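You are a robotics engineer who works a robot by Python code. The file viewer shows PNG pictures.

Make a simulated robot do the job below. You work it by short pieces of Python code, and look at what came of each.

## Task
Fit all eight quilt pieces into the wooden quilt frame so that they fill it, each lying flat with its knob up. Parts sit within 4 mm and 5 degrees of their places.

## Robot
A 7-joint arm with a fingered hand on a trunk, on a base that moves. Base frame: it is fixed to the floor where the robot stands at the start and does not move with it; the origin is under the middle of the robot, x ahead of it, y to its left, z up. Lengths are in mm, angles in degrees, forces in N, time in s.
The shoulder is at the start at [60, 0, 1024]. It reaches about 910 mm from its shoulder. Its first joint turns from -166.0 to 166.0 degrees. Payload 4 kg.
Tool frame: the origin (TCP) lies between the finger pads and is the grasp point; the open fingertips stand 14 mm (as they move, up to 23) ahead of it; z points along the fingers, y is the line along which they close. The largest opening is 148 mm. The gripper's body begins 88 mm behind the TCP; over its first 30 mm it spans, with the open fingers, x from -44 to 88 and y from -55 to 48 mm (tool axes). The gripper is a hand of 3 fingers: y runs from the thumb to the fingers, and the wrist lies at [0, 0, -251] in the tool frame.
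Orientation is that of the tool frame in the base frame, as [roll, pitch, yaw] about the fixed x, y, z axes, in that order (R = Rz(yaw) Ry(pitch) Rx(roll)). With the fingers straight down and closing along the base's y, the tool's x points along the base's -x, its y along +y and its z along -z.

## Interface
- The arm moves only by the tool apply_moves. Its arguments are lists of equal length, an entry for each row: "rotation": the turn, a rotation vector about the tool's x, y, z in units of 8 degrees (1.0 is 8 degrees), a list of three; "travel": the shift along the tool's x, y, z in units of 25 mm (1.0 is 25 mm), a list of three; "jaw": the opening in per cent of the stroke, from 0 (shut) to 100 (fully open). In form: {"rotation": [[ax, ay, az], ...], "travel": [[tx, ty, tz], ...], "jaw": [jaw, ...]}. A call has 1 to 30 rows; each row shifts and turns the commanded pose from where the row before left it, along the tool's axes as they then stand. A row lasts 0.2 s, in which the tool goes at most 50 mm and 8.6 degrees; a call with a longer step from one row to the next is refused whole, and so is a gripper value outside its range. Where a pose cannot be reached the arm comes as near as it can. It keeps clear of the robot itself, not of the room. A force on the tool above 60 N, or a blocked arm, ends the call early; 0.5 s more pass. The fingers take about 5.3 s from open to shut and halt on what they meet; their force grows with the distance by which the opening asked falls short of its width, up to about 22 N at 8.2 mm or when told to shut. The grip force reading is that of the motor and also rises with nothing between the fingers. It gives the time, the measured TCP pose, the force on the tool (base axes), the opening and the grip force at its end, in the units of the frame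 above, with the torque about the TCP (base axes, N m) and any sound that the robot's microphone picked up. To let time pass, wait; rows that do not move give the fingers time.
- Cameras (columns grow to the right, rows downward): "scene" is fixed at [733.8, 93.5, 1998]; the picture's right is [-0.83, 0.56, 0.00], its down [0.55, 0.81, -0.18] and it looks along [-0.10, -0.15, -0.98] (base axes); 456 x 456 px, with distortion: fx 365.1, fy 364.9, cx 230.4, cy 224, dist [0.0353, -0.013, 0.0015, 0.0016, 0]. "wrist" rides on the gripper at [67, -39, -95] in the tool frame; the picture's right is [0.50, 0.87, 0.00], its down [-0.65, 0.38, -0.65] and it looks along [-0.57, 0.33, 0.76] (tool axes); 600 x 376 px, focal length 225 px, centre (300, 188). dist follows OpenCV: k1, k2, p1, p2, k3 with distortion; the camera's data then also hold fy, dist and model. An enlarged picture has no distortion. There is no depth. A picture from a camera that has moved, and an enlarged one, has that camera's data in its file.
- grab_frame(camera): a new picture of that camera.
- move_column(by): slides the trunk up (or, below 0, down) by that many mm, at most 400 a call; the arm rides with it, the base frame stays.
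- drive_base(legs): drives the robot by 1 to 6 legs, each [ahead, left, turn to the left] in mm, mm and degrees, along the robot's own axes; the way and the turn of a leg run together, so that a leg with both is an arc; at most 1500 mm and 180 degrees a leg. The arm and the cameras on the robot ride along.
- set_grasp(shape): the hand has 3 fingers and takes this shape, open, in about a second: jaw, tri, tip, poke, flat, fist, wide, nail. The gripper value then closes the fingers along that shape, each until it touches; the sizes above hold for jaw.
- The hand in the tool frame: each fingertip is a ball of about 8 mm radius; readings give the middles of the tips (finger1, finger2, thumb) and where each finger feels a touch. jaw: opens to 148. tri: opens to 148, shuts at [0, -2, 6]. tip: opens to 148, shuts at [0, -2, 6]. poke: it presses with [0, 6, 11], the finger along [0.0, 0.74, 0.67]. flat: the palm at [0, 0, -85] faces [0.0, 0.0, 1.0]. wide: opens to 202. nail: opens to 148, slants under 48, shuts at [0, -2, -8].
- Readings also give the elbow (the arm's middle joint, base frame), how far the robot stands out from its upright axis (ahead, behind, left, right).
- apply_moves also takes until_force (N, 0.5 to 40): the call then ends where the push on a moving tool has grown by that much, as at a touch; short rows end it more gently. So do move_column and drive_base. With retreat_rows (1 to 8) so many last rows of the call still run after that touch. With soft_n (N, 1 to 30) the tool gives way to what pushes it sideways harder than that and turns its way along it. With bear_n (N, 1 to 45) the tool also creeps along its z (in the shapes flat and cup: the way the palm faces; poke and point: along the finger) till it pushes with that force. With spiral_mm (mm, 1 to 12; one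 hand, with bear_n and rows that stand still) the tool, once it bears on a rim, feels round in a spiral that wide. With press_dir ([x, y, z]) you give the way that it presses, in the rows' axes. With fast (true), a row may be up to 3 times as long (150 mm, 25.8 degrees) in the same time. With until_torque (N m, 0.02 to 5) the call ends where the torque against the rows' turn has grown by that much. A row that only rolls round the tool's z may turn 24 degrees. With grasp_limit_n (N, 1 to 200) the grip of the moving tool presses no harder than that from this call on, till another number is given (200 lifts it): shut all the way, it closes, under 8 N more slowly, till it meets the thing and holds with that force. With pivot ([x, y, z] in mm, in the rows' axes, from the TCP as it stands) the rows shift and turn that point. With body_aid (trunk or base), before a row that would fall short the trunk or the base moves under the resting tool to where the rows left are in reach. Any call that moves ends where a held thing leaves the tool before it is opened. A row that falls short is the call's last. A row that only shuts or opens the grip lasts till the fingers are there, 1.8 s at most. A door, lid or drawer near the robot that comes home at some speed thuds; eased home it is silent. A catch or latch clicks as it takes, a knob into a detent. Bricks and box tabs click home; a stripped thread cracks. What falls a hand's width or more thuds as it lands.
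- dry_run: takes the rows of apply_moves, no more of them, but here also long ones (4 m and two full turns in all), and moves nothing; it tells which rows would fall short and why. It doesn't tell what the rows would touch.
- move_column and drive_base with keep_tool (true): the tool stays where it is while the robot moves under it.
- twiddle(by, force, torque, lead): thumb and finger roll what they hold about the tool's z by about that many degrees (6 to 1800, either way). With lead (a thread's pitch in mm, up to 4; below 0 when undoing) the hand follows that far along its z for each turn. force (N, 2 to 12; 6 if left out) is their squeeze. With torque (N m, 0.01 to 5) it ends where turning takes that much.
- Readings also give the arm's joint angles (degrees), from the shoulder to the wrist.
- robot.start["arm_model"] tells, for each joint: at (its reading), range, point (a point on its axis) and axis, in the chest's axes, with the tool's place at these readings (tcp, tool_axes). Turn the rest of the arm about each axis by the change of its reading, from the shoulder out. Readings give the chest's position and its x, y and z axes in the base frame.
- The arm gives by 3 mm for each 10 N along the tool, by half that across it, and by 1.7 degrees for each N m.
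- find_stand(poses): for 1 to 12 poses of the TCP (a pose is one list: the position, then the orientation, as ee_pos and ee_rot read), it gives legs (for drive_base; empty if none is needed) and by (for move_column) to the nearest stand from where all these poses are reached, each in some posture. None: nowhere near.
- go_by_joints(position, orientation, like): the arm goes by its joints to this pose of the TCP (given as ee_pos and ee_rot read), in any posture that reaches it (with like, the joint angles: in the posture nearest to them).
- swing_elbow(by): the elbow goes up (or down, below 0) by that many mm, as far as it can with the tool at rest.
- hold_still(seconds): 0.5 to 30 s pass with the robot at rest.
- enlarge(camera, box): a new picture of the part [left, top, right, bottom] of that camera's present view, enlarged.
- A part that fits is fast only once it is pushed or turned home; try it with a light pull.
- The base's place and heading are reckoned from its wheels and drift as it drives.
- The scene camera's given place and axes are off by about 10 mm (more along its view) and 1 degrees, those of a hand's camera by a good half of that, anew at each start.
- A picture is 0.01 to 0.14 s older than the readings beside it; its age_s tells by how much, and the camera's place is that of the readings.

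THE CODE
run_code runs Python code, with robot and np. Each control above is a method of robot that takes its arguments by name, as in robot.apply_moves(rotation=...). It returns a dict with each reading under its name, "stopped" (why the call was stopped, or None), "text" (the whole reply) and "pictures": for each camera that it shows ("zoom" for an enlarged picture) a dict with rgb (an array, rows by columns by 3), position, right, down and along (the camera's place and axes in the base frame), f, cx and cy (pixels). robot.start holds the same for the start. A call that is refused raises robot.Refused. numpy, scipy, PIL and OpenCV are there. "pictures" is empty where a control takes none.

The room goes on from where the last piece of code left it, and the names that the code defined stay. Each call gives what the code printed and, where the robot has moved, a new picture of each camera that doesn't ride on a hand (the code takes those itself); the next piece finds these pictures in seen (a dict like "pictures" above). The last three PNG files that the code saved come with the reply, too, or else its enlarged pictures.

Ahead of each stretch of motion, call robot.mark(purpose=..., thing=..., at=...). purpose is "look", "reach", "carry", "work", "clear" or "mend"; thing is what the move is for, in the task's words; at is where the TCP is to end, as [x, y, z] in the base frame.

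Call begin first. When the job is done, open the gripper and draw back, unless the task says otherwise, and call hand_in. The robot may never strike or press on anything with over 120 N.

Request:
begin()

```text
The code runs in /workdir/runs/start0.
time_s: 0.0
ee_pos: [184.8, -269.0, 1132.1]
ee_rot: [179.9, 0.1, -180.0]
wrist_force: [0.4, -0.1, -0.6]
ft_torque: [-0.01, -0.04, -0.01]
opening: 148.1
gripper_force: 0.0
shape: jaw
fingertips: [[70.9, 41.2, 5.6], [-70.2, 41.3, 6.0], [0.0, -82.2, 6.5]]
joint angles: [-11.2, -24.8, -53.4, 103.6, -19.7, 91.7, -130.1]
elbow: [-57.0, -52.2, 1336.5]
trunk travel left (down, up): [-459.0, 131.0]
robot x, y, heading: [1.7, 2.9, -0.4]
stands out: [268.0, 285.0, 315.0, 360.0]
chest position: [-0.1, -0.4, 1024.0]
chest axes: [[1.0, 0.0, 0.0001], [0.0, 1.0, 0.0], [-0.0001, 0.0, 1.0]]
at 0 s; pictures: scene
```

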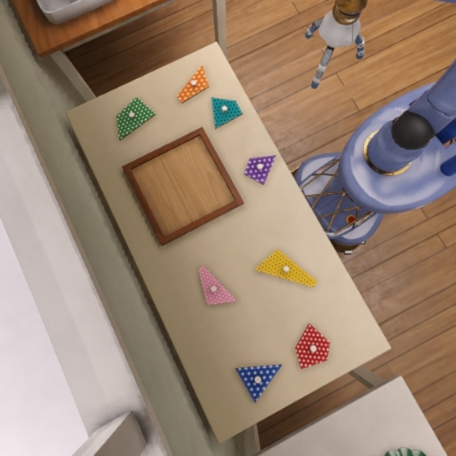

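```python
import numpy as np, cv2, json
from PIL import Image
print({k:v for k,v in robot.start.items() if k not in('pictures',)})
p=robot.start['pictures']['scene']
print({k:v for k,v in p.items() if k!='rgb'})
r=robot.enlarge(camera='scene',box=[100,50,300,250])
z=r['pictures']['zoom']
print({k:v for k,v in z.items() if k!='rgb'}, z['rgb'].shape)
Image.fromarray(z['rgb']).save('z1.png')
r=robot.grab_frame(camera='wrist')
w=r['pictures']['wrist']
print({k:v for k,v in w.items() if k!='rgb'})
Image.fromarray(w['rgb']).save('w.png')
```

```text
{'stopped': None, 'text': 'time_s: 0.0\nee_pos: [184.8, -269.0, 1132.1]\nee_rot: [179.9, 0.1, -180.0]\nwrist_force: [0.4, -0.1, -0.6]\nft_torque: [-0.01, -0.04, -0.01]\nopening: 148.1\ngripper_force: 0.0\nshape: jaw\nfingertips: [[70.9, 41.2, 5.6], [-70.2, 41.3, 6.0], [0.0, -82.2, 6.5]]\njoint angles: [-11.2, -24.8, -53.4, 103.6, -19.7, 91.7, -130.1]\nelbow: [-57.0, -52.2, 1336.5]\ntrunk travel left (down, up): [-459.0, 131.0]\nrobot x, y, heading: [1.7, 2.9, -0.4]\nstands out: [268.0, 285.0, 315.0, 360.0]\nchest position: [-0.1, -0.4, 1024.0]\nchest axes: [[1.0, 0.0, 0.0001], [0.0, 1.0, 0.0], [-0.0001, 0.0, 1.0]]', 'time_s': 0.0, 'ee_pos': [184.8, -269.0, 1132.1], 'ee_rot': [179.9, 0.1, -180.0], 'wrist_force': [0.4, -0.1, -0.6], 'ft_torque': [-0.01, -0.04, -0.01], 'opening': 148.1, 'gripper_force': 0.0, 'shape': 'jaw', 'fingertips': [[70.9, 41.2, 5.6], [-70.2, 41.3, 6.0], [0.0, -82.2, 6.5]], 'joint angles': [-11.2, -24.8, -53.4, 103.6, -19.7, 91.7, -130.1], 'elbow': [-57.0, -52.2, 1336.5], 'trunk travel left (down, up)': [-459.0, 131.0], 'robot x, y, heading': [1.7, 2.9, -0.4], 'stands out': [268.0, 285.0, 315.0, 360.0], 'chest position': [-0.1, -0.4, 1024.0], 'chest axes': [[1.0, 0.0, 0.0001], [0.0, 1.0, 0.0], [-0.0001, 0.0, 1.0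]], 'arm_model': {'at': [-11.24, -24.85, -53.38, 103.61, -19.72, 91.72, -130.09], 'range': [[-164.0, 164.0], [-84.0, 118.0], [-147.0, 147.0], [2.0, 147.0], [-164.0, 164.0], [-115.0, 115.0], [-172.0, 172.0]], 'point': [[60.1, 0.0, -161.7], [60.1, 0.0, 0.2], [18.4, -8.3, 91.8], [-53.6, -52.5, 314.8], [16.9, -127.8, 352.3], [185.1, -269.3, 358.9], [185.1, -269.3, 288.9]], 'axis': [[-0.0001, 0.0, -1.0], [-0.1948, 0.9808, 0.0], [-0.4121, -0.0819, 0.9075], [0.5981, 0.727, 0.3372], [0.765, -0.6433, 0.0301], [0.6436, 0.7654, 0.0], [0.0001, -0.0001, -1.0]], 'slides': [False, False, False, False, False, False, False], 'tcp': [185.2, -269.3, 108.2], 'tool_axes': [[-1.0, -0.0005, -0.0001], [-0.0005, 1.0, -0.0001], [0.0001, -0.0001, -1.0]]}}
{'position': array([ 733.8,   93.5, 1998. ]), 'right': array([-0.8276,  0.5614,  0.    ]), 'down': array([ 0.552 ,  0.8138, -0.1815]), 'along': array([-0.1019, -0.1502, -0.9834]), 'f': 365.1, 'cx': 230.4, 'cy': 224.0, 'fy': 364.9, 'dist': array([ 0.0353, -0.013 ,  0.0015,  0.0016,  0.    ]), 'model': 'radial', 'age_s': 0.099}
{'position': array([ 733.8,   93.5, 1998. ]), 'right': array([-0.8276,  0.5614,  0.    ]), 'down': array([ 0.552 ,  0.8138, -0.1815]), 'along': array([-0.1019, -0.1502, -0.9834]), 'f': 834.8, 'cx': 297.2, 'cy': 396.2, 'age_s': 0.099} (456, 456, 3)
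{'position': array([ 118.4, -309.2, 1227.3]), 'right': array([-5.013e-01,  8.653e-01,  2.000e-04]), 'down': array([0.6547, 0.3793, 0.6538]), 'along': array([ 0.5657,  0.3279, -0.7566]), 'f': 225.2, 'cx': 300.0, 'cy': 188.0, 'age_s': 0.042}
at 0 s; pictures: z1.png, w.png
```

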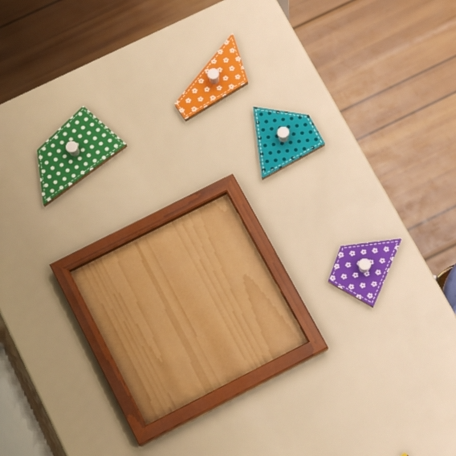

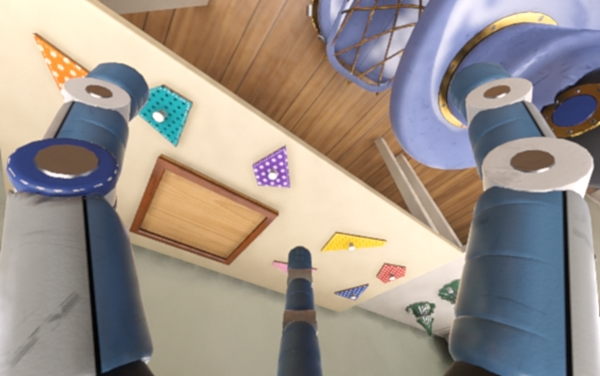

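```python
W0=w
cent={'green':(134,117),'orange':(193,84),'teal':(225,112),'purple':(260,168),'yellow':(287,269),'pink':(216,286),'red':(313,347),'blue':(259,381)}
Z={}
for k,(u,v) in cent.items():
    r=robot.enlarge(camera='scene',box=[u-38,v-38,u+38,v+38])
    Z[k]=r['pictures']['zoom']
ks=list(cent)
def up(a,s=2): return cv2.resize(a,None,fx=s,fy=s,interpolation=cv2.INTER_CUBIC)
for i in range(2):
    m=np.vstack([np.hstack([Z[k]['rgb'] for k in ks[4*i:4*i+2]]),np.hstack([Z[k]['rgb'] for k in ks[4*i+2:4*i+4]])])
    Image.fromarray(m).save(f'm{i}.png')
r=robot.enlarge(camera='scene',box=[118,121,248,251]); Z['frame']=r['pictures']['zoom']
Image.fromarray(up(Z['frame']['rgb'])).save('f.png')
for k in Z: print(k,Z[k]['f'],Z[k]['cx'],Z[k]['cy'])
```

```text
green 2197.5 806.3 870.1
orange 2195.1 452.4 1066.4
teal 2192.7 260.3 899.0
purple 2192.7 50.6 564.2
yellow 2195.1 -111.2 -42.1
pink 2192.7 314.4 -143.5
red 2202.2 -266.1 -508.0
blue 2202.2 57.2 -710.5
frame 1282.2 394.0 361.2
at 0 s; pictures: m0.png, m1.png, f.png
```

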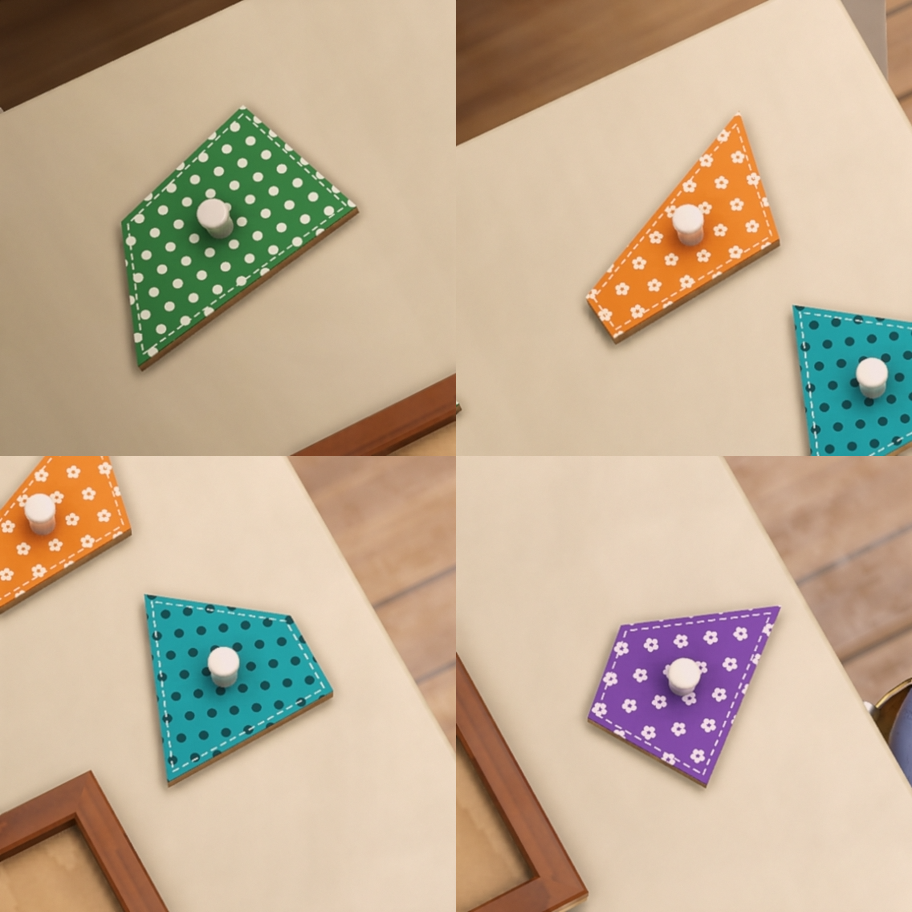

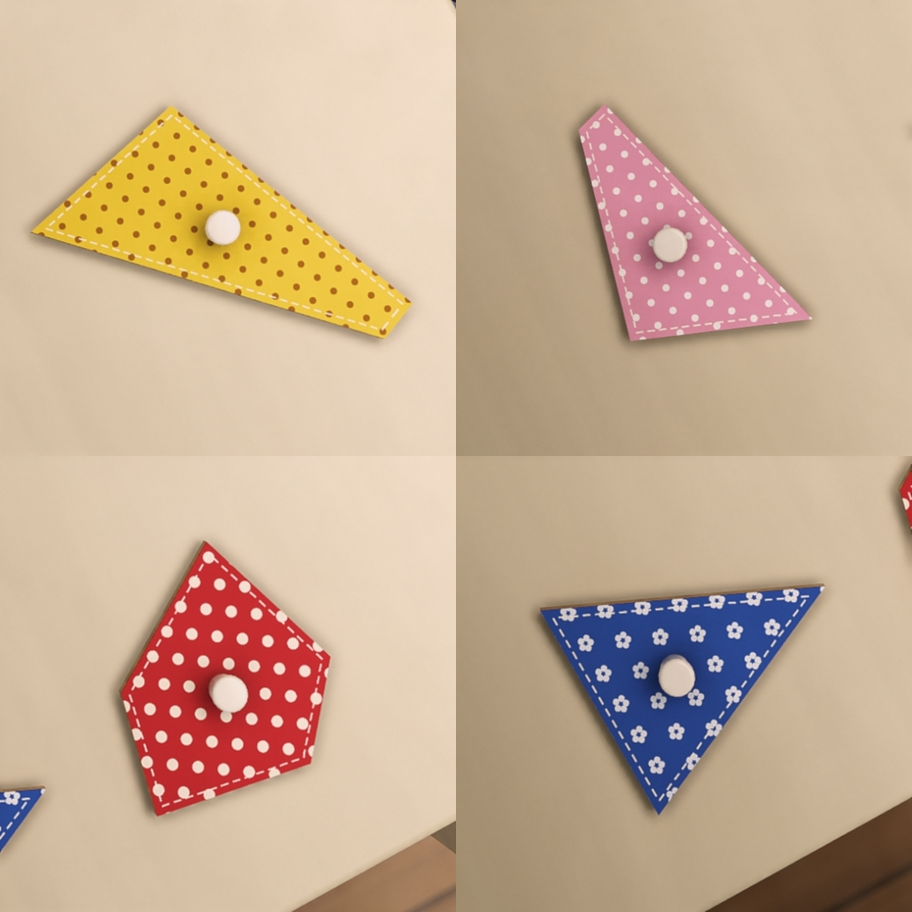

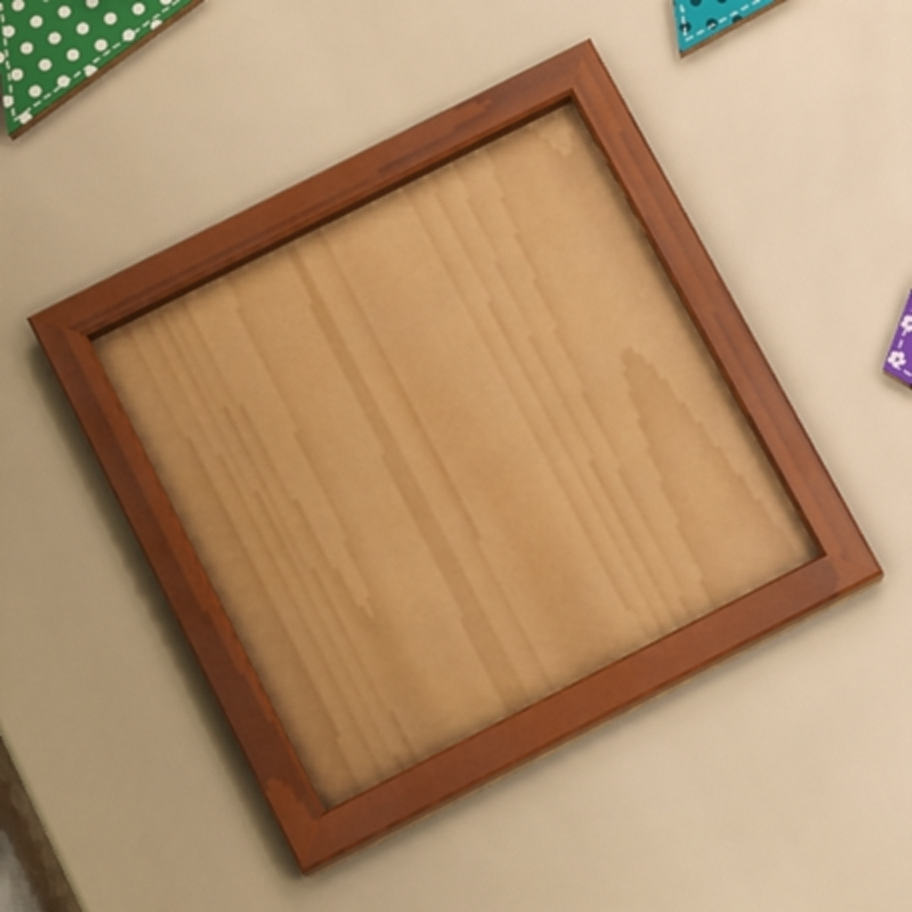

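```python
WZ={}
for k,b in {'frame':[115,140,305,275],'teal':[115,80,215,150],'purple':[220,132,320,200],'far':[305,215,435,305],'orange':[15,25,115,95]}.items():
    WZ[k]=robot.enlarge(camera='wrist',box=b)['pictures']['zoom']
    print(k,WZ[k]['rgb'].shape,WZ[k]['f'],WZ[k]['cx'],WZ[k]['cy'])
Image.fromarray(up(WZ['frame']['rgb'])).save('a.png')
Image.fromarray(np.vstack([WZ['teal']['rgb'],WZ['purple']['rgb']])).save('b.png')
Image.fromarray(up(WZ['far']['rgb'])).save('c.png')
```

```text
frame (376, 600, 3) 627.2 550.7 133.7
teal (376, 600, 3) 1209.6 1025.1 580.1
purple (376, 600, 3) 1245.2 465.9 309.6
far (376, 600, 3) 940.8 7.6 -112.8
orange (376, 600, 3) 1209.6 1562.3 875.5
at 0 s; pictures: a.png, b.png, c.png
```

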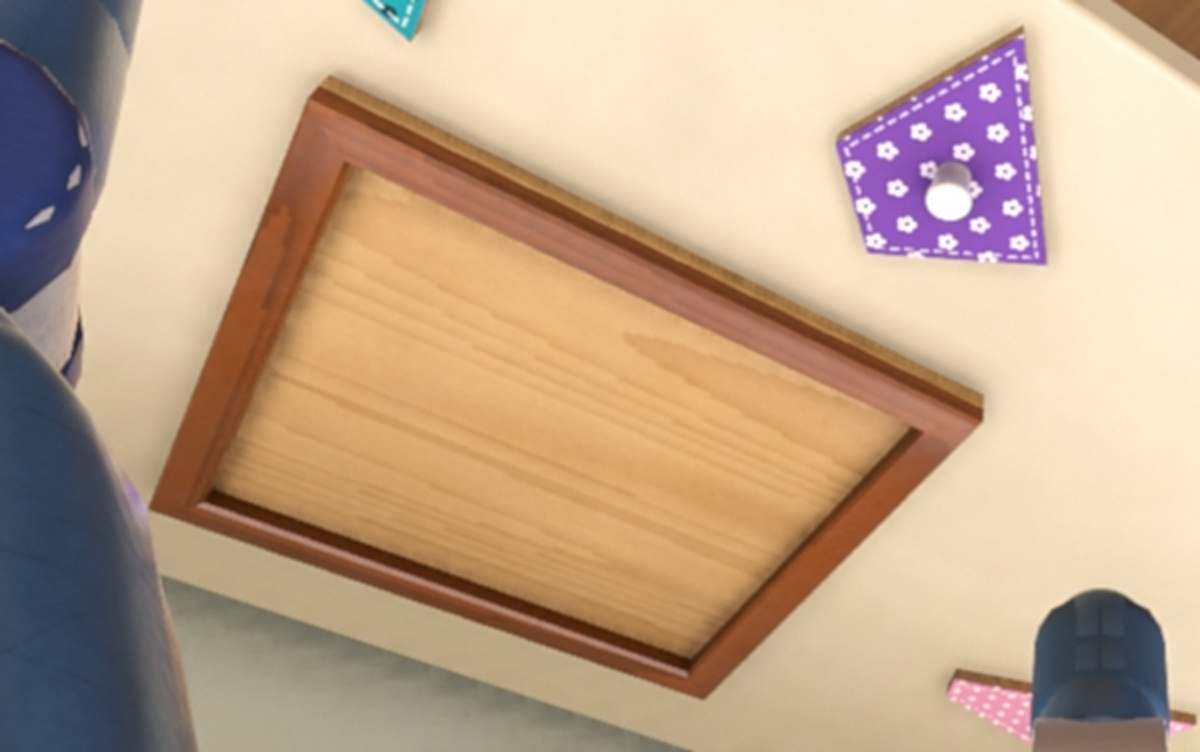

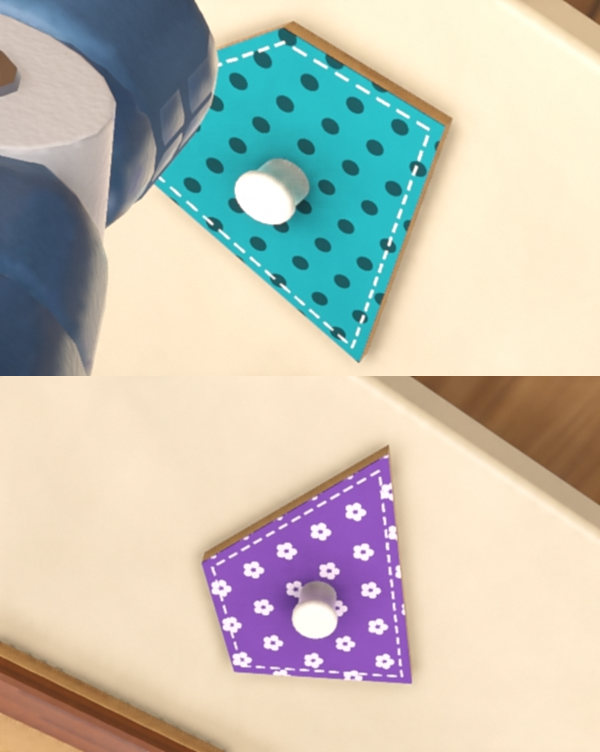

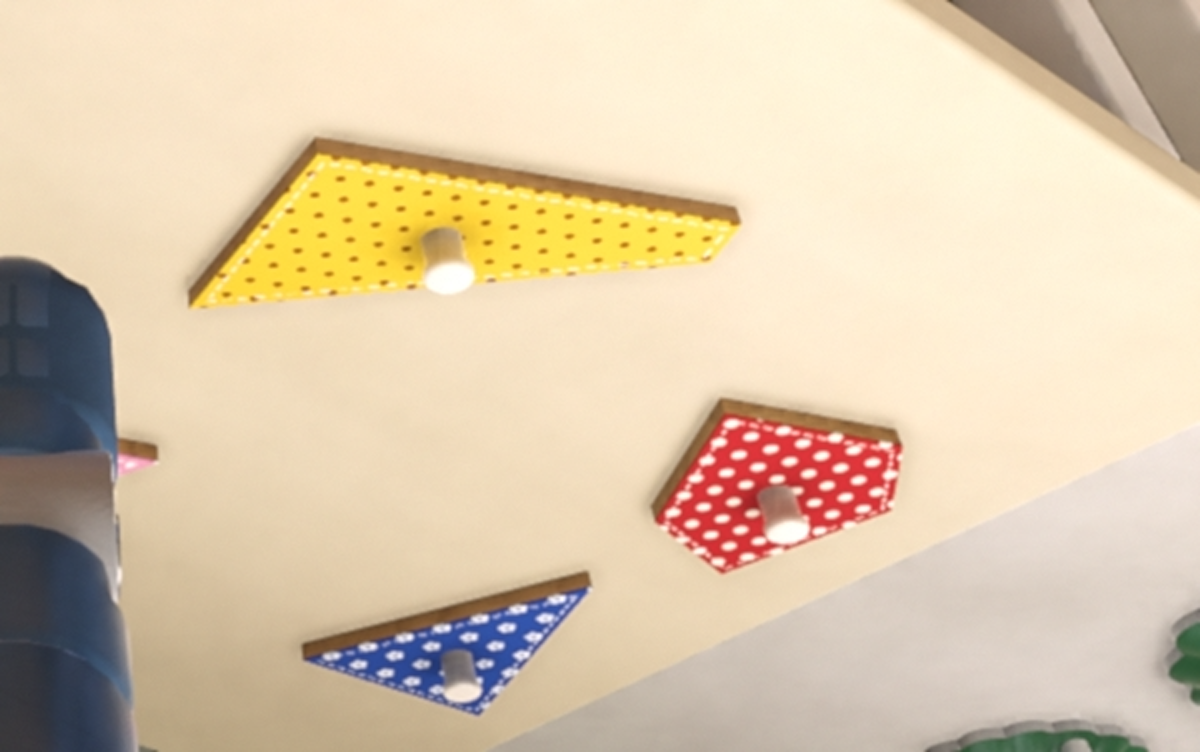

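```python
from scipy.spatial.transform import Rotation as Rot
from scipy.optimize import least_squares
def ray(p,uv):
    d=p['along']+p['right']*(uv[0]-p['cx'])/p['f']+p['down']*(uv[1]-p['cy'])/p.get('fy',p['f'])
    return np.array(p['position'],float),d/np.linalg.norm(d)
def tri(rs):
    A=np.zeros((3,3));b=np.zeros(3)
    for o,d in rs:
        M=np.eye(3)-np.outer(d,d);A+=M;b+=M@o
    X=np.linalg.solve(A,b)
    return X,[np.linalg.norm(np.cross(X-o,d)) for o,d in rs]
def onz(p,uv,z):
    o,d=ray(p,uv);return o+d*(z-o[2])/d[2]
SC={'green':[(243,105),(358,207),(139,366),(122,222)],
'orange':[(283,112),(323,240),(158,339),(130,298)],
'teal':[(145,138),(291,160),(332,235),(168,326)],
'purple':[(165,169),(324,150),(250,328),(132,260)],
'yellow':[(171,106),(411,301),(385,339),(31,232)],
'pink':[(148,105),(356,320),(175,340),(123,131)],
'red':[(206,86),(331,201),(311,307),(158,360),(122,238)],
'blue':[(85,154),(369,131),(203,359)]}
SK={'green':(213,213),'orange':(232,218),'teal':(224,206),'purple':(228,218),'yellow':(223,227),'pink':(214,245),'red':(230,239),'blue':(221,224)}
h=lambda a:(a[0]/2,a[1]/2)
FO=[h(a) for a in [(589,39),(883,572),(305,871),(28,318)]];FI=[h(a) for a in [(573,90),(827,555),(326,813),(87,335)]]
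WO=[h(a) for a in [(308,99),(982,420),(705,698),(150,509)]];WI=[h(a) for a in [(346,161),(924,431),(689,673),(201,501)]]
C=[]
for i in range(4):
    C.append((f'fo{i}',Z['frame'],FO[i],WZ['frame'],WO[i]));C.append((f'fi{i}',Z['frame'],FI[i],WZ['frame'],WI[i]))
for i,uv in enumerate([(203,562-376),(389,457-376),(411,683-376),(234,671-376)]): C.append((f'purple{i}',Z['purple'],SC['purple'][i],WZ['purple'],uv))
for i,uv in [(1,(285,27)),(2,(444,125)),(3,(359,362))]: C.append((f'teal{i}',Z['teal'],SC['teal'][i],WZ['teal'],uv))
for i,uv in enumerate([(318,153),(740,223),(711,260),(190,308)]): C.append((f'yellow{i}',Z['yellow'],SC['yellow'][i],WZ['far'],h(uv)))
for i,uv in enumerate([(724,413),(902,444),(893,509),(723,573),(657,521)]): C.append((f'red{i}',Z['red'],SC['red'][i],WZ['far'],h(uv)))
for i,uv in enumerate([(304,659),(591,586),(480,715)]): C.append((f'blue{i}',Z['blue'],SC['blue'][i],WZ['far'],h(uv)))
C+= [('Kpurple',Z['purple'],SK['purple'],WZ['purple'],(315,619-376)),('Kteal',Z['teal'],SK['teal'],WZ['teal'],(264,197)),
('Kyellow',Z['yellow'],SK['yellow'],WZ['far'],h((449,277))),('Kred',Z['red'],SK['red'],WZ['far'],h((787,531))),('Kblue',Z['blue'],SK['blue'],WZ['far'],h((462,692)))]
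np.set_printoptions(precision=1,suppress=True)
for n,p,a,q,b in C:
    X,e=tri([ray(p,a),ray(q,b)]);print(n,X,np.round(e[0]*2,1))
```

```text
fo0 [ 500.7 -432.8  817.6] 14.5
fi0 [ 522.4 -414.5  819.5] 15.4
fo1 [ 536.  -127.   816.2] 11.9
fi1 [ 553.8 -148.7  819.2] 12.8
fo2 [ 838.2 -161.4  820.5] 15.6
fi2 [ 815.5 -178.8  820.8] 15.4
fo3 [ 803.8 -464.8  820.2] 17.1
fi3 [ 784.9 -442.6  819.2] 18.4
purple0 [ 428.5 -248.4  803.4] 11.8
purple1 [ 346.6 -205.6  802.7] 10.2
purple2 [ 443.3 -142.9  803.6] 11.2
purple3 [ 475.5 -214.   804.6] 12.3
teal1 [ 346.  -452.7  804.4] 12.8
teal2 [ 353.2 -400.3  802.9] 12.9
teal3 [ 464.9 -406.8  804.8] 14.2
yellow0 [532.   61.9 805.5] 10.0
yellow1 [486.6 220.9 806.7] 7.9
yellow2 [510.  229.2 806. ] 8.2
yellow3 [634.3  74.8 807. ] 10.4
red0 [586.5 309.1 807.8] 8.5
red1 [567.1 392.4 807.7] 7.9
red2 [606.9 428.3 809.2] 7.0
red3 [687.4 404.4 810. ] 7.9
red4 [667.5 345.9 808.9] 8.1
blue0 [854.3 287.8 810.9] 10.4
blue1 [727.8 361.1 809.7] 9.5
blue2 [860.  402.2 811.9] 9.3
Kpurple [ 420.2 -199.7  819.4] 11.5
Kteal [ 399.9 -443.8  821. ] 14.0
Kyellow [549.7 131.  823.6] 9.0
Kred [623.3 373.6 826.2] 7.7
Kblue [815.  350.9 828. ] 10.0
at 0 s; pictures: none, as the robot has not moved
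```

```python
def Rm(rpy): return Rot.from_euler('xyz',rpy,degrees=True).as_matrix()
def camR(p): return np.array([p['right'],p['down'],p['along']],float).T
def ortho(R):
    u,s,v=np.linalg.svd(R);return u@v
# correction in the camera's own axes: 3 shifts (mm), 3 turns (deg)
def corr(p,c):
    R=ortho(camR(p));R2=R@Rot.from_rotvec(np.radians(c[3:6])).as_matrix()
    q=dict(p);q['position']=np.array(p['position'])+R@c[:3];q['right'],q['down'],q['along']=R2.T
    return q
def proj(p,X):
    X=np.atleast_2d(X);v=(X-p['position'])@camR(p)
    return np.c_[p['cx']+p['f']*v[:,0]/v[:,2],p['cy']+p.get('fy',p['f'])*v[:,1]/v[:,2]]
X0=np.array([tri([ray(p,a),ray(q,b)])[0] for n,p,a,q,b in C])
lev=np.array([2 if n[0]=='f' else 1 if n[0]=='K' else 0 for n,*_ in C])
def res(x):
    cs,cw,hs=x[:6],x[6:12],x[12:15];P=np.c_[x[15:].reshape(-1,2),hs[lev]]
    r=[]
    for (n,p,a,q,b),X in zip(C,P):
        r+=list(proj(corr(p,cs),X)[0]-a)+list(proj(corr(q,cw),X)[0]-b)
    return np.r_[r,cs/[7,7,12,.7,.7,.7],cw/[4,4,5,.4,.4,.4]]
s=least_squares(res,np.r_[np.zeros(12),805,823,819,X0[:,:2].ravel()])
np.set_printoptions(precision=2,suppress=True,linewidth=150)
print(s.x[:15],np.sqrt(np.mean(s.fun[:-12]**2)))
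print(np.sqrt(np.diag(np.linalg.inv(s.jac.T@s.jac)))[:17])
cs,cw,hs=s.x[:6],s.x[6:12],s.x[12:15]
def describe(P):
    n=len(P);e=np.roll(P,-1,0)-P;L=np.linalg.norm(e,axis=1)
    a=[np.degrees(np.arccos(-e[i-1]@e[i]/L[i-1]/L[i])) for i in range(n)]
    A=0.5*np.sum(P[:,0]*np.roll(P[:,1],-1)-P[:,1]*np.roll(P[:,0],-1))
    return L,np.array(a),A
PO={k:np.array([onz(corr(Z[k],cs),uv,hs[0])[:2] for uv in SC[k]]) for k in SC}
KN={k:onz(corr(Z[k],cs),SK[k],hs[1])[:2] for k in SC}
FIN=np.array([onz(corr(Z['frame'],cs),uv,hs[2])[:2] for uv in FI]);FOUT=np.array([onz(corr(Z['frame'],cs),uv,hs[2])[:2] for uv in FO])
t=0
for k in PO: print(k,KN[k],*describe(PO[k]));t+=describe(PO[k])[2]
print(t,FIN,describe(FIN),describe(FOUT))
```

```text
[  2.17  -6.08 -12.33  -0.12  -0.56   0.24   0.1    0.28   3.9    0.26   0.12   0.04 801.17 818.09 813.93] 0.3555614316093294
[5.51 5.72 9.57 0.17 0.24 0.32 3.71 4.   4.45 0.08 0.23 0.24 6.61 6.47 6.5  5.02 4.76]
green [ 683.95 -614.52] [ 97.41 159.81  92.   101.61] [ 89.67  81.32  60.89 128.12] -11371.727427015314
orange [ 436.72 -593.26] [ 88.93 116.96  31.89 152.07] [ 52.86 106.61  90.05 110.48] -7255.313381725922
teal [ 402.21 -448.86] [ 88.68  54.08 112.56 121.21] [ 73.44 126.19  93.93  66.44] -8188.154844670469
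purple [ 421.49 -203.55] [ 92.99 115.89  78.57  58.3 ] [116.46  60.41  81.4  101.73] -6928.240373697161
yellow [551.94 128.7 ] [166.43  25.23 199.59 104.37] [ 98.66  93.57 109.44  58.33] -10960.710219140776
pink [781.28  49.38] [162.44  98.27 116.01  19.63] [ 88.2   51.62  98.72 121.46] -7227.6406960112145
red [627.11 374.59] [86.3  54.7  84.82 63.   90.53] [ 78.53 119.   121.87  87.31 133.29] -9307.081500260509
blue [821.91 353.06] [148.57 141.76 116.42] [63.32 47.21 69.47] -7727.512993343786
-68966.38143586516 [[ 525.33 -420.39]
 [ 555.72 -152.72]
 [ 821.85 -183.15]
 [ 791.78 -448.91]] (array([269.39, 267.87, 267.46, 267.98]), array([89.63, 89.95, 90.07, 90.35]), np.float64(-71915.80457195145)) (array([309.79, 308.47, 309.16, 309.24]), array([89.97, 89.91, 90.23, 89.88]), np.float64(-95582.84567626254))
at 0 s; pictures: none, as the robot has not moved
```

```python
def rect(p,c,z,half,s):
    # top-down picture: right = -y, down = -x  (as seen from the robot)
    n=int(2*half*s);u,v=np.meshgrid(np.arange(n),np.arange(n))
    X=np.c_[c[0]+half-v.ravel()/s,c[1]+half-u.ravel()/s,np.full(n*n,z)]
    uv=proj(p,X).reshape(n,n,2).astype(np.float32)
    im=cv2.remap(p['rgb'],uv[...,0],uv[...,1],cv2.INTER_CUBIC)
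    f=lambda P:np.c_[(c[1]+half-np.atleast_2d(P)[:,1])*s,(c[0]+half-np.atleast_2d(P)[:,0])*s]
    return im,f
def poly(im,uv,col=(0,255,255),closed=True):
    cv2.polylines(im,[np.round(uv*16).astype(np.int32)],closed,col,1,cv2.LINE_AA,4)
from scipy.ndimage import map_coordinates
def samp(p,uv):
    im=p['rgb'].astype(float)
    return np.stack([map_coordinates(im[...,c],[uv[...,1],uv[...,0]],order=1,mode='nearest') for c in range(3)],-1)
def edgepts(p,a,b,inw,w=4,n=None):
    # colour edge between the cloth inside and whatever is outside, in picture space
    a,b=np.array(a,float),np.array(b,float);L=np.linalg.norm(b-a);t=(b-a)/L;nr=np.array([-t[1],t[0]])
    if nr@(inw-a)>0:nr=-nr
    ts=np.arange(3,L-3,1.0);ds=np.arange(-w,w+.01,.25)
    uv=a+ts[:,None,None]*t+ds[None,:,None]*nr
    S=samp(p,uv)
    cin=np.median(S[:,(ds>-w)&(ds<-1.5)].reshape(-1,3),0)
    out=[]
    for i in range(len(ts)):
        d=np.linalg.norm(S[i]-cin,axis=1)
        g=np.linalg.norm(S[i,4:]-S[i,:-4],axis=1);dm=ds[2:-2]
        ok=np.where(d<22)[0]
        if len(ok)<3: continue
        j=ok[-1]
        m=(dm>=ds[j]-.5)&(dm<=ds[j]+1.75)
        if m.sum()<6 or g[m].max()<15: continue
        ww=g[m]**3
        out.append(a+ts[i]*t+nr*(ww@dm[m]/ww.sum()))
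    return np.array(out)
def fitline(P):
    m=np.ones(len(P),bool)
    for _ in range(5):
        c=P[m].mean(0);n=np.linalg.svd(P[m]-c)[2][1];r=(P-c)@n
        m=np.abs(r-np.median(r))<max(2.5*1.48*np.median(np.abs(r-np.median(r))),.05)
    return n,n@c,r[m].std()
def refine(p,V):
    V=np.array(V,float);n=len(V)
    for it in range(2):
        Ls=[fitline(edgepts(p,V[i],V[(i+1)%n],V.mean(0))) for i in range(n)]
        V=np.array([np.linalg.solve([Ls[i-1][0],Ls[i][0]],[Ls[i-1][1],Ls[i][1]]) for i in range(n)])
    return V,[l[2] for l in Ls]
SC2={};ims=[];t=0
for k in SC:
    SC2[k],e=refine(Z[k],SC[k])
    PO[k]=np.array([onz(corr(Z[k],cs),uv,hs[0])[:2] for uv in SC2[k]])
    print(k,*describe(PO[k]),np.array(e));t+=describe(PO[k])[2]
    im=up(Z[k]['rgb'],1.5);poly(im,(SC2[k]+.5)*1.5-.5);ims.append(im[80:600])
print(t)
for i in range(2): Image.fromarray(np.vstack([np.hstack(ims[4*i:4*i+2]),np.hstack(ims[4*i+2:4*i+4])])).save(f'm{i}.png')
```

```text
green [ 96.53 160.08  92.2  101.74] [ 89.95  81.51  60.63 127.91] -11342.41762495524 [0.06 0.14 0.09 0.07]
orange [ 88.66 117.59  31.78 152.41] [ 52.98 106.6   89.85 110.57] -7262.669556061679 [0.06 0.07 0.05 0.06]
teal [ 88.71  54.46 113.23 120.89] [ 73.49 126.93  92.8   66.78] -8220.610764675832 [0.08 0.07 0.03 0.05]
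purple [ 94.08 116.5   79.04  58.8 ] [116.58  60.17  82.   101.25] -7033.306496541405 [0.07 0.09 0.1  0.04]
yellow [167.8   24.63 199.25 104.37] [ 98.46  89.85 113.39  58.31] -10913.31495883311 [0.09 0.07 0.08 0.07]
pink [162.34  99.   117.12  19.87] [ 89.84  52.17  97.96 120.03] -7354.7529347570435 [0.13 0.08 0.04 0.06]
red [86.01 55.15 85.01 63.59 90.68] [ 78.66 119.41 121.59  87.22 133.11] -9365.09061220102 [0.05 0.05 0.05 0.1  0.07]
blue [149.16 142.41 115.83] [63.56 46.74 69.7 ] -7734.950239768805 [0.16 0.11 0.03]
-69227.11318779414
at 0 s; pictures: m0.png, m1.png
```

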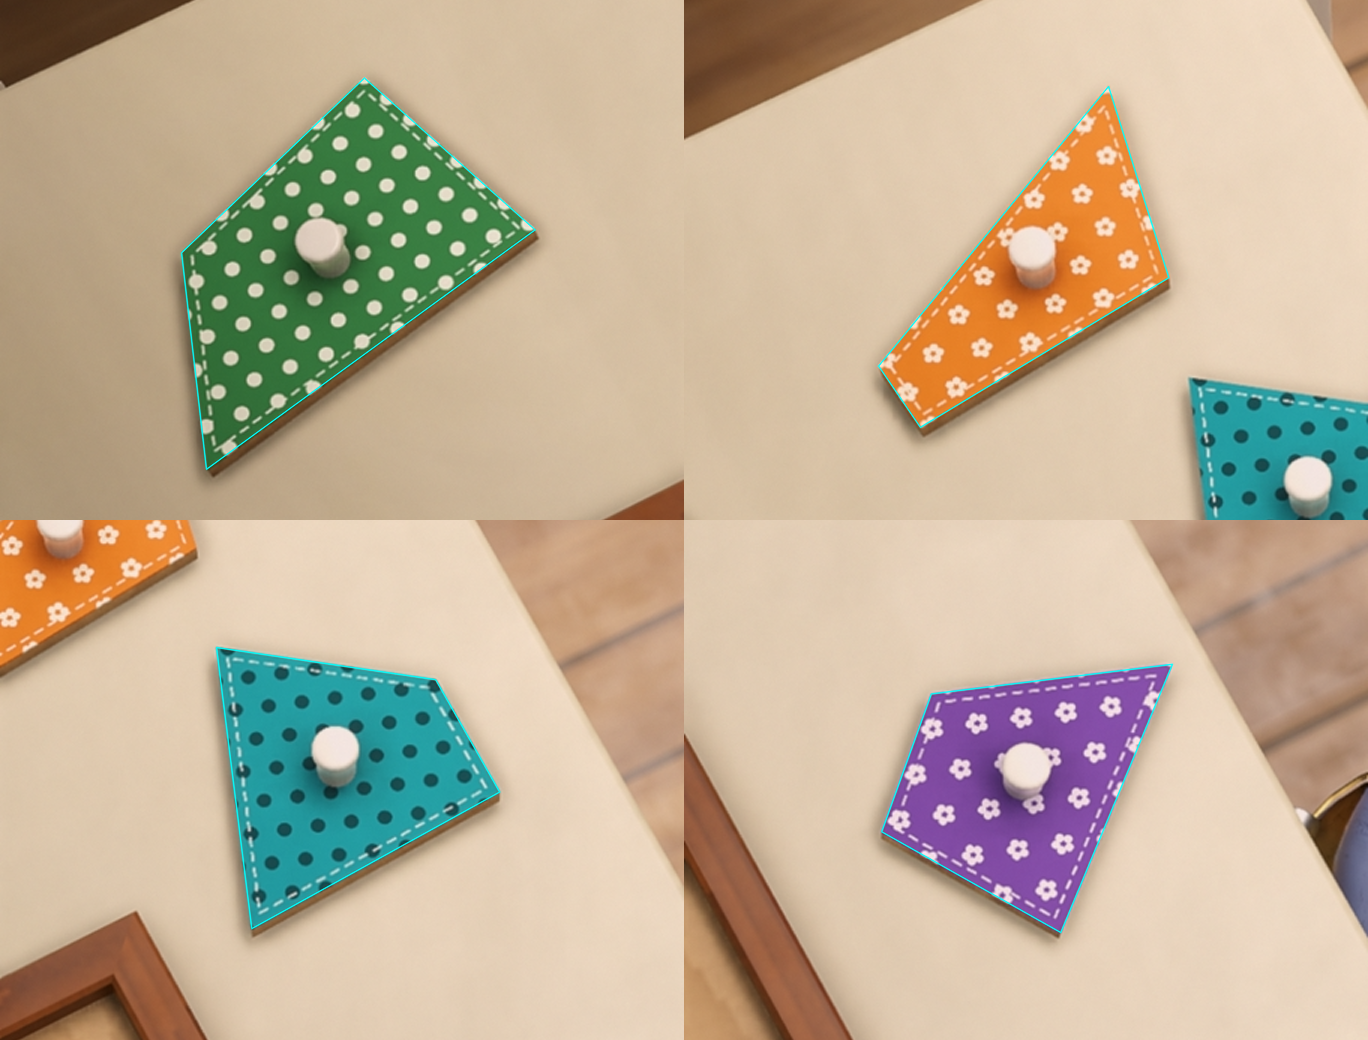

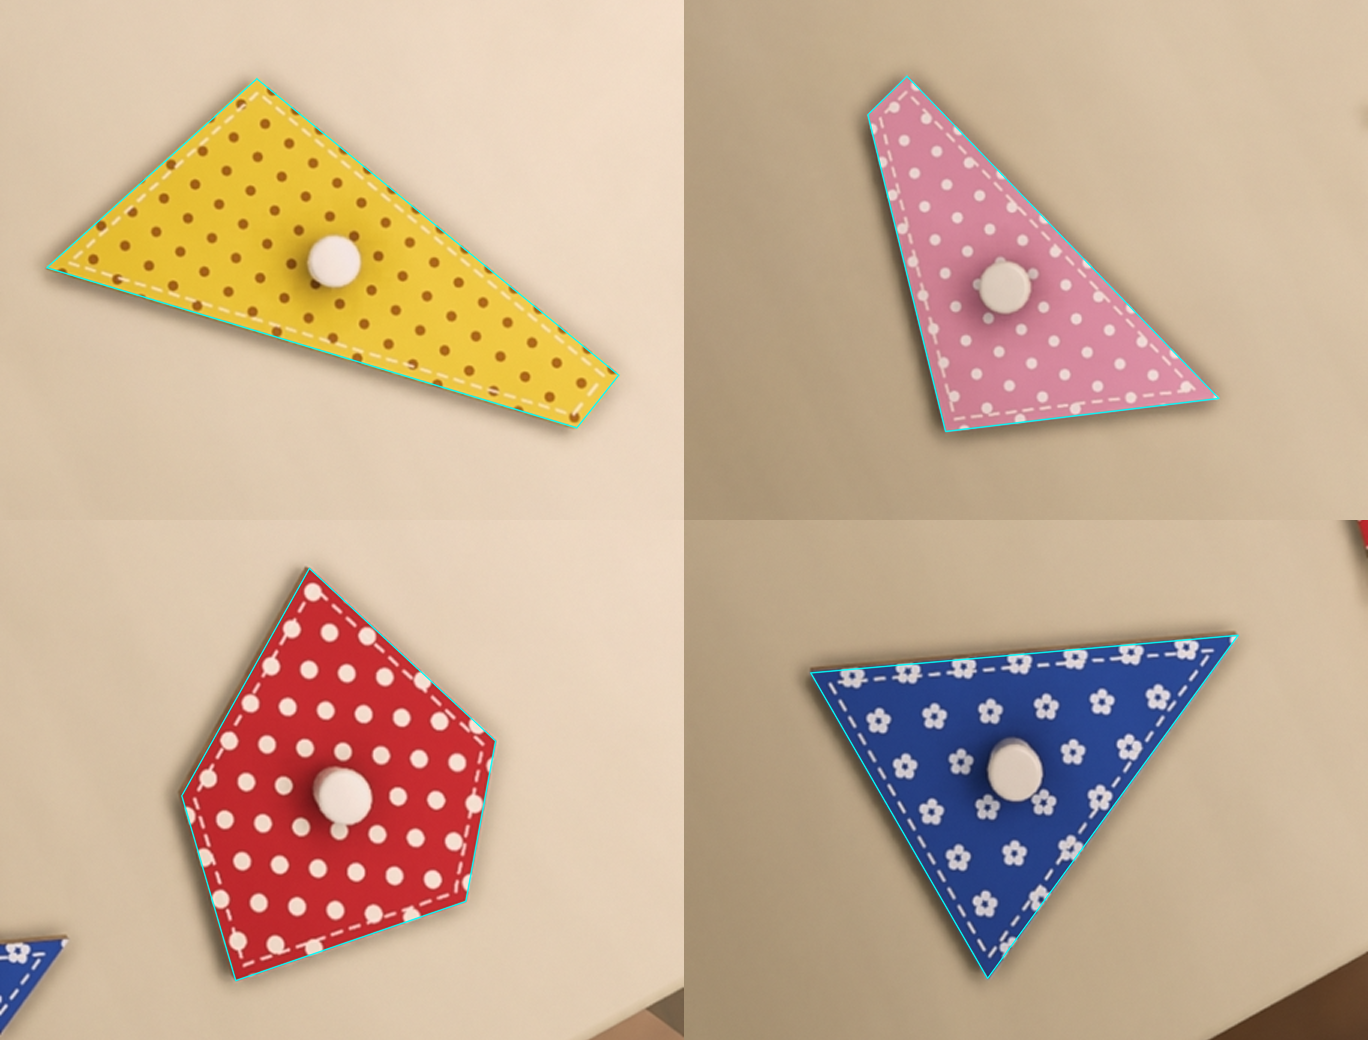

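```python
zr=robot.enlarge(camera='scene',box=[256,60,456,260])['pictures']['zoom']
Image.fromarray(up(zr['rgb'])).save('a.png')
za=robot.enlarge(camera='scene',box=[0,0,456,456])['pictures']['zoom']
print(za['f'],za['cx'],za['cy'])
im,f=rect(corr(za,cs),(500,-50),793,900,.5)
for x in range(-400,1401,200): poly(im,f([[x,-950],[x,850]]),(255,0,0) if x==0 else (90,90,90))
for y in range(-800,801,200): poly(im,f([[-400,y],[1400,y]]),(255,0,0) if y==0 else (90,90,90))
Image.fromarray(im).save('b.png')
zw=robot.enlarge(camera='wrist',box=[280,0,600,260])['pictures']['zoom']
Image.fromarray(up(zw['rgb'])).save('c.png')
```

```text
369.1 230.9 224.6
at 0 s; pictures: a.png, b.png, c.png
```

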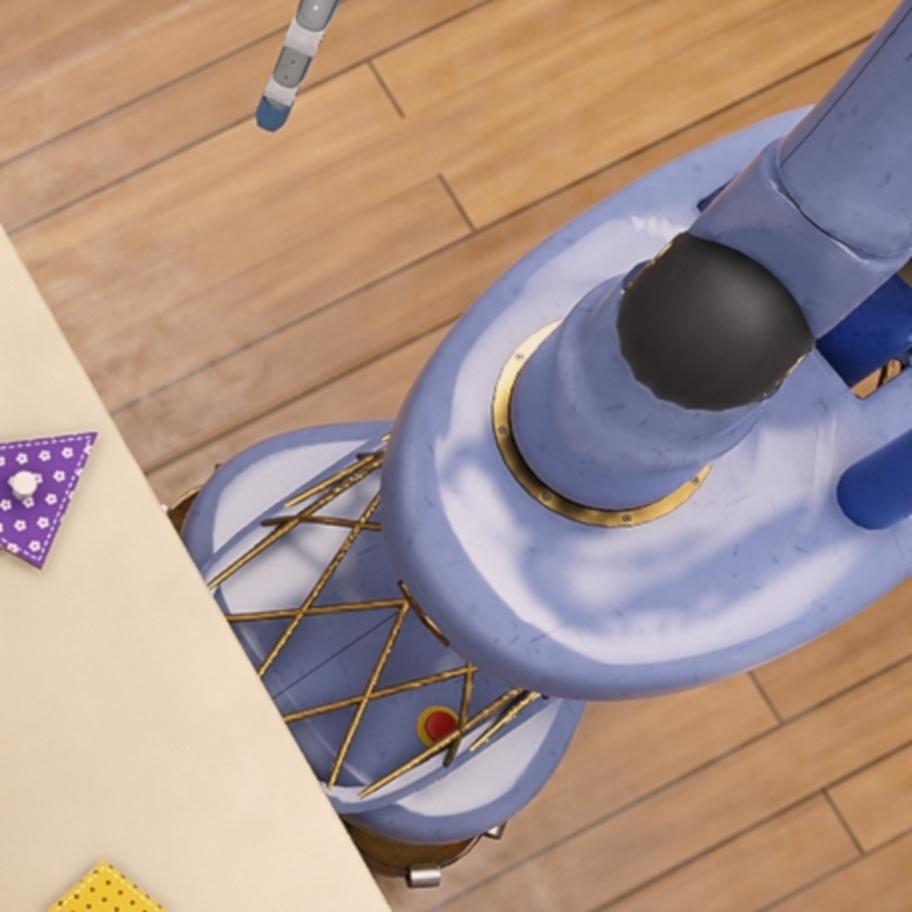

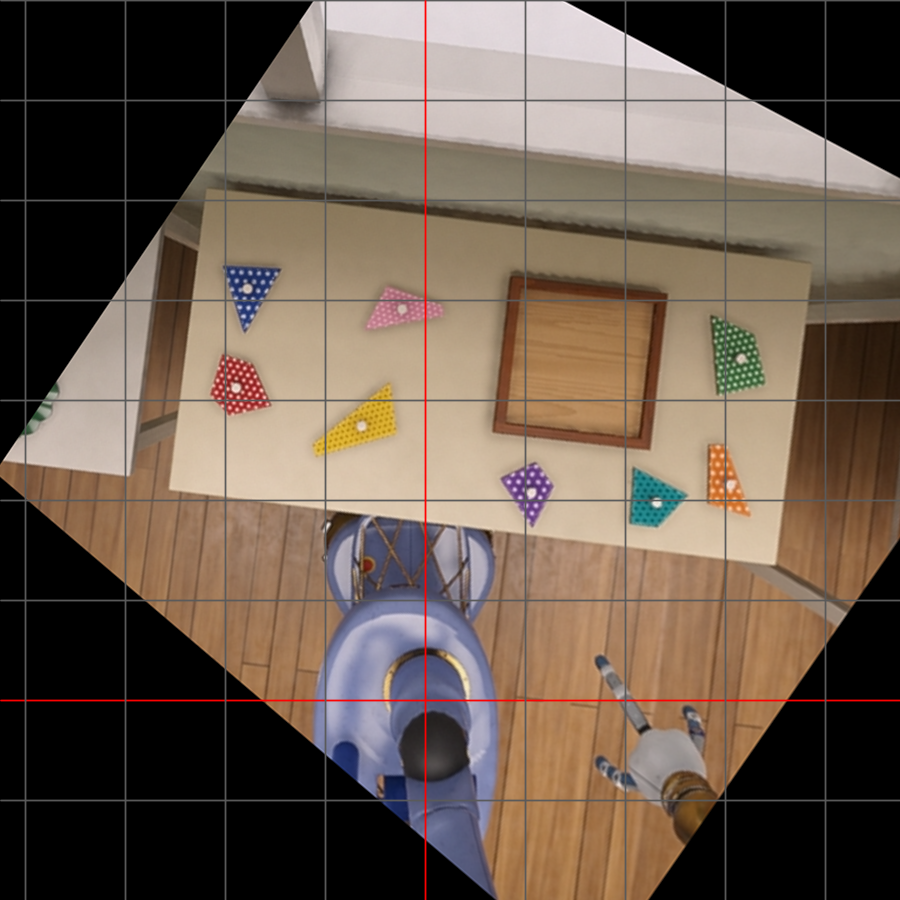

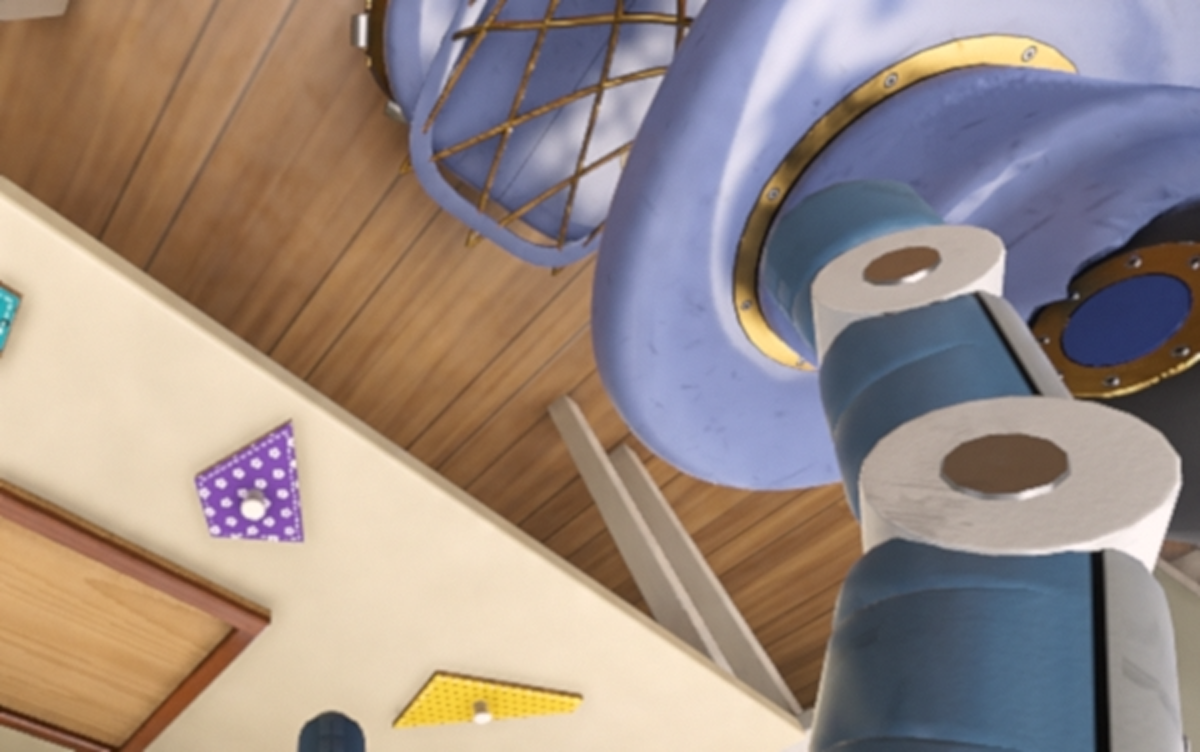

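```python
FC=[(199,135),(235,200),(165,236),(131,169)]
for i,(u,v) in enumerate(FC):
    cu,cv_=u+(183-u)*.35,v+(185-v)*.35
    Z[f'fc{i}']=robot.enlarge(camera='scene',box=[int(cu-38),int(cv_-38),int(cu-38)+76,int(cv_-38)+76])['pictures']['zoom']
ims=[]
for i in [3,0,2,1]:
    p=corr(Z[f'fc{i}'],cs);im=up(p['rgb'],1.5)
    ims.append(im)
Image.fromarray(np.vstack([np.hstack(ims[:2]),np.hstack(ims[2:])])).save('a.png')
WZ['c1']=robot.enlarge(camera='wrist',box=[210,185,310,248])['pictures']['zoom']
WZ['c2']=robot.enlarge(camera='wrist',box=[165,215,265,278])['pictures']['zoom']
Image.fromarray(up(np.vstack([WZ['c1']['rgb'],WZ['c2']['rgb']]))).save('b.png')
```

```text
at 0 s; pictures: a.png, b.png
```

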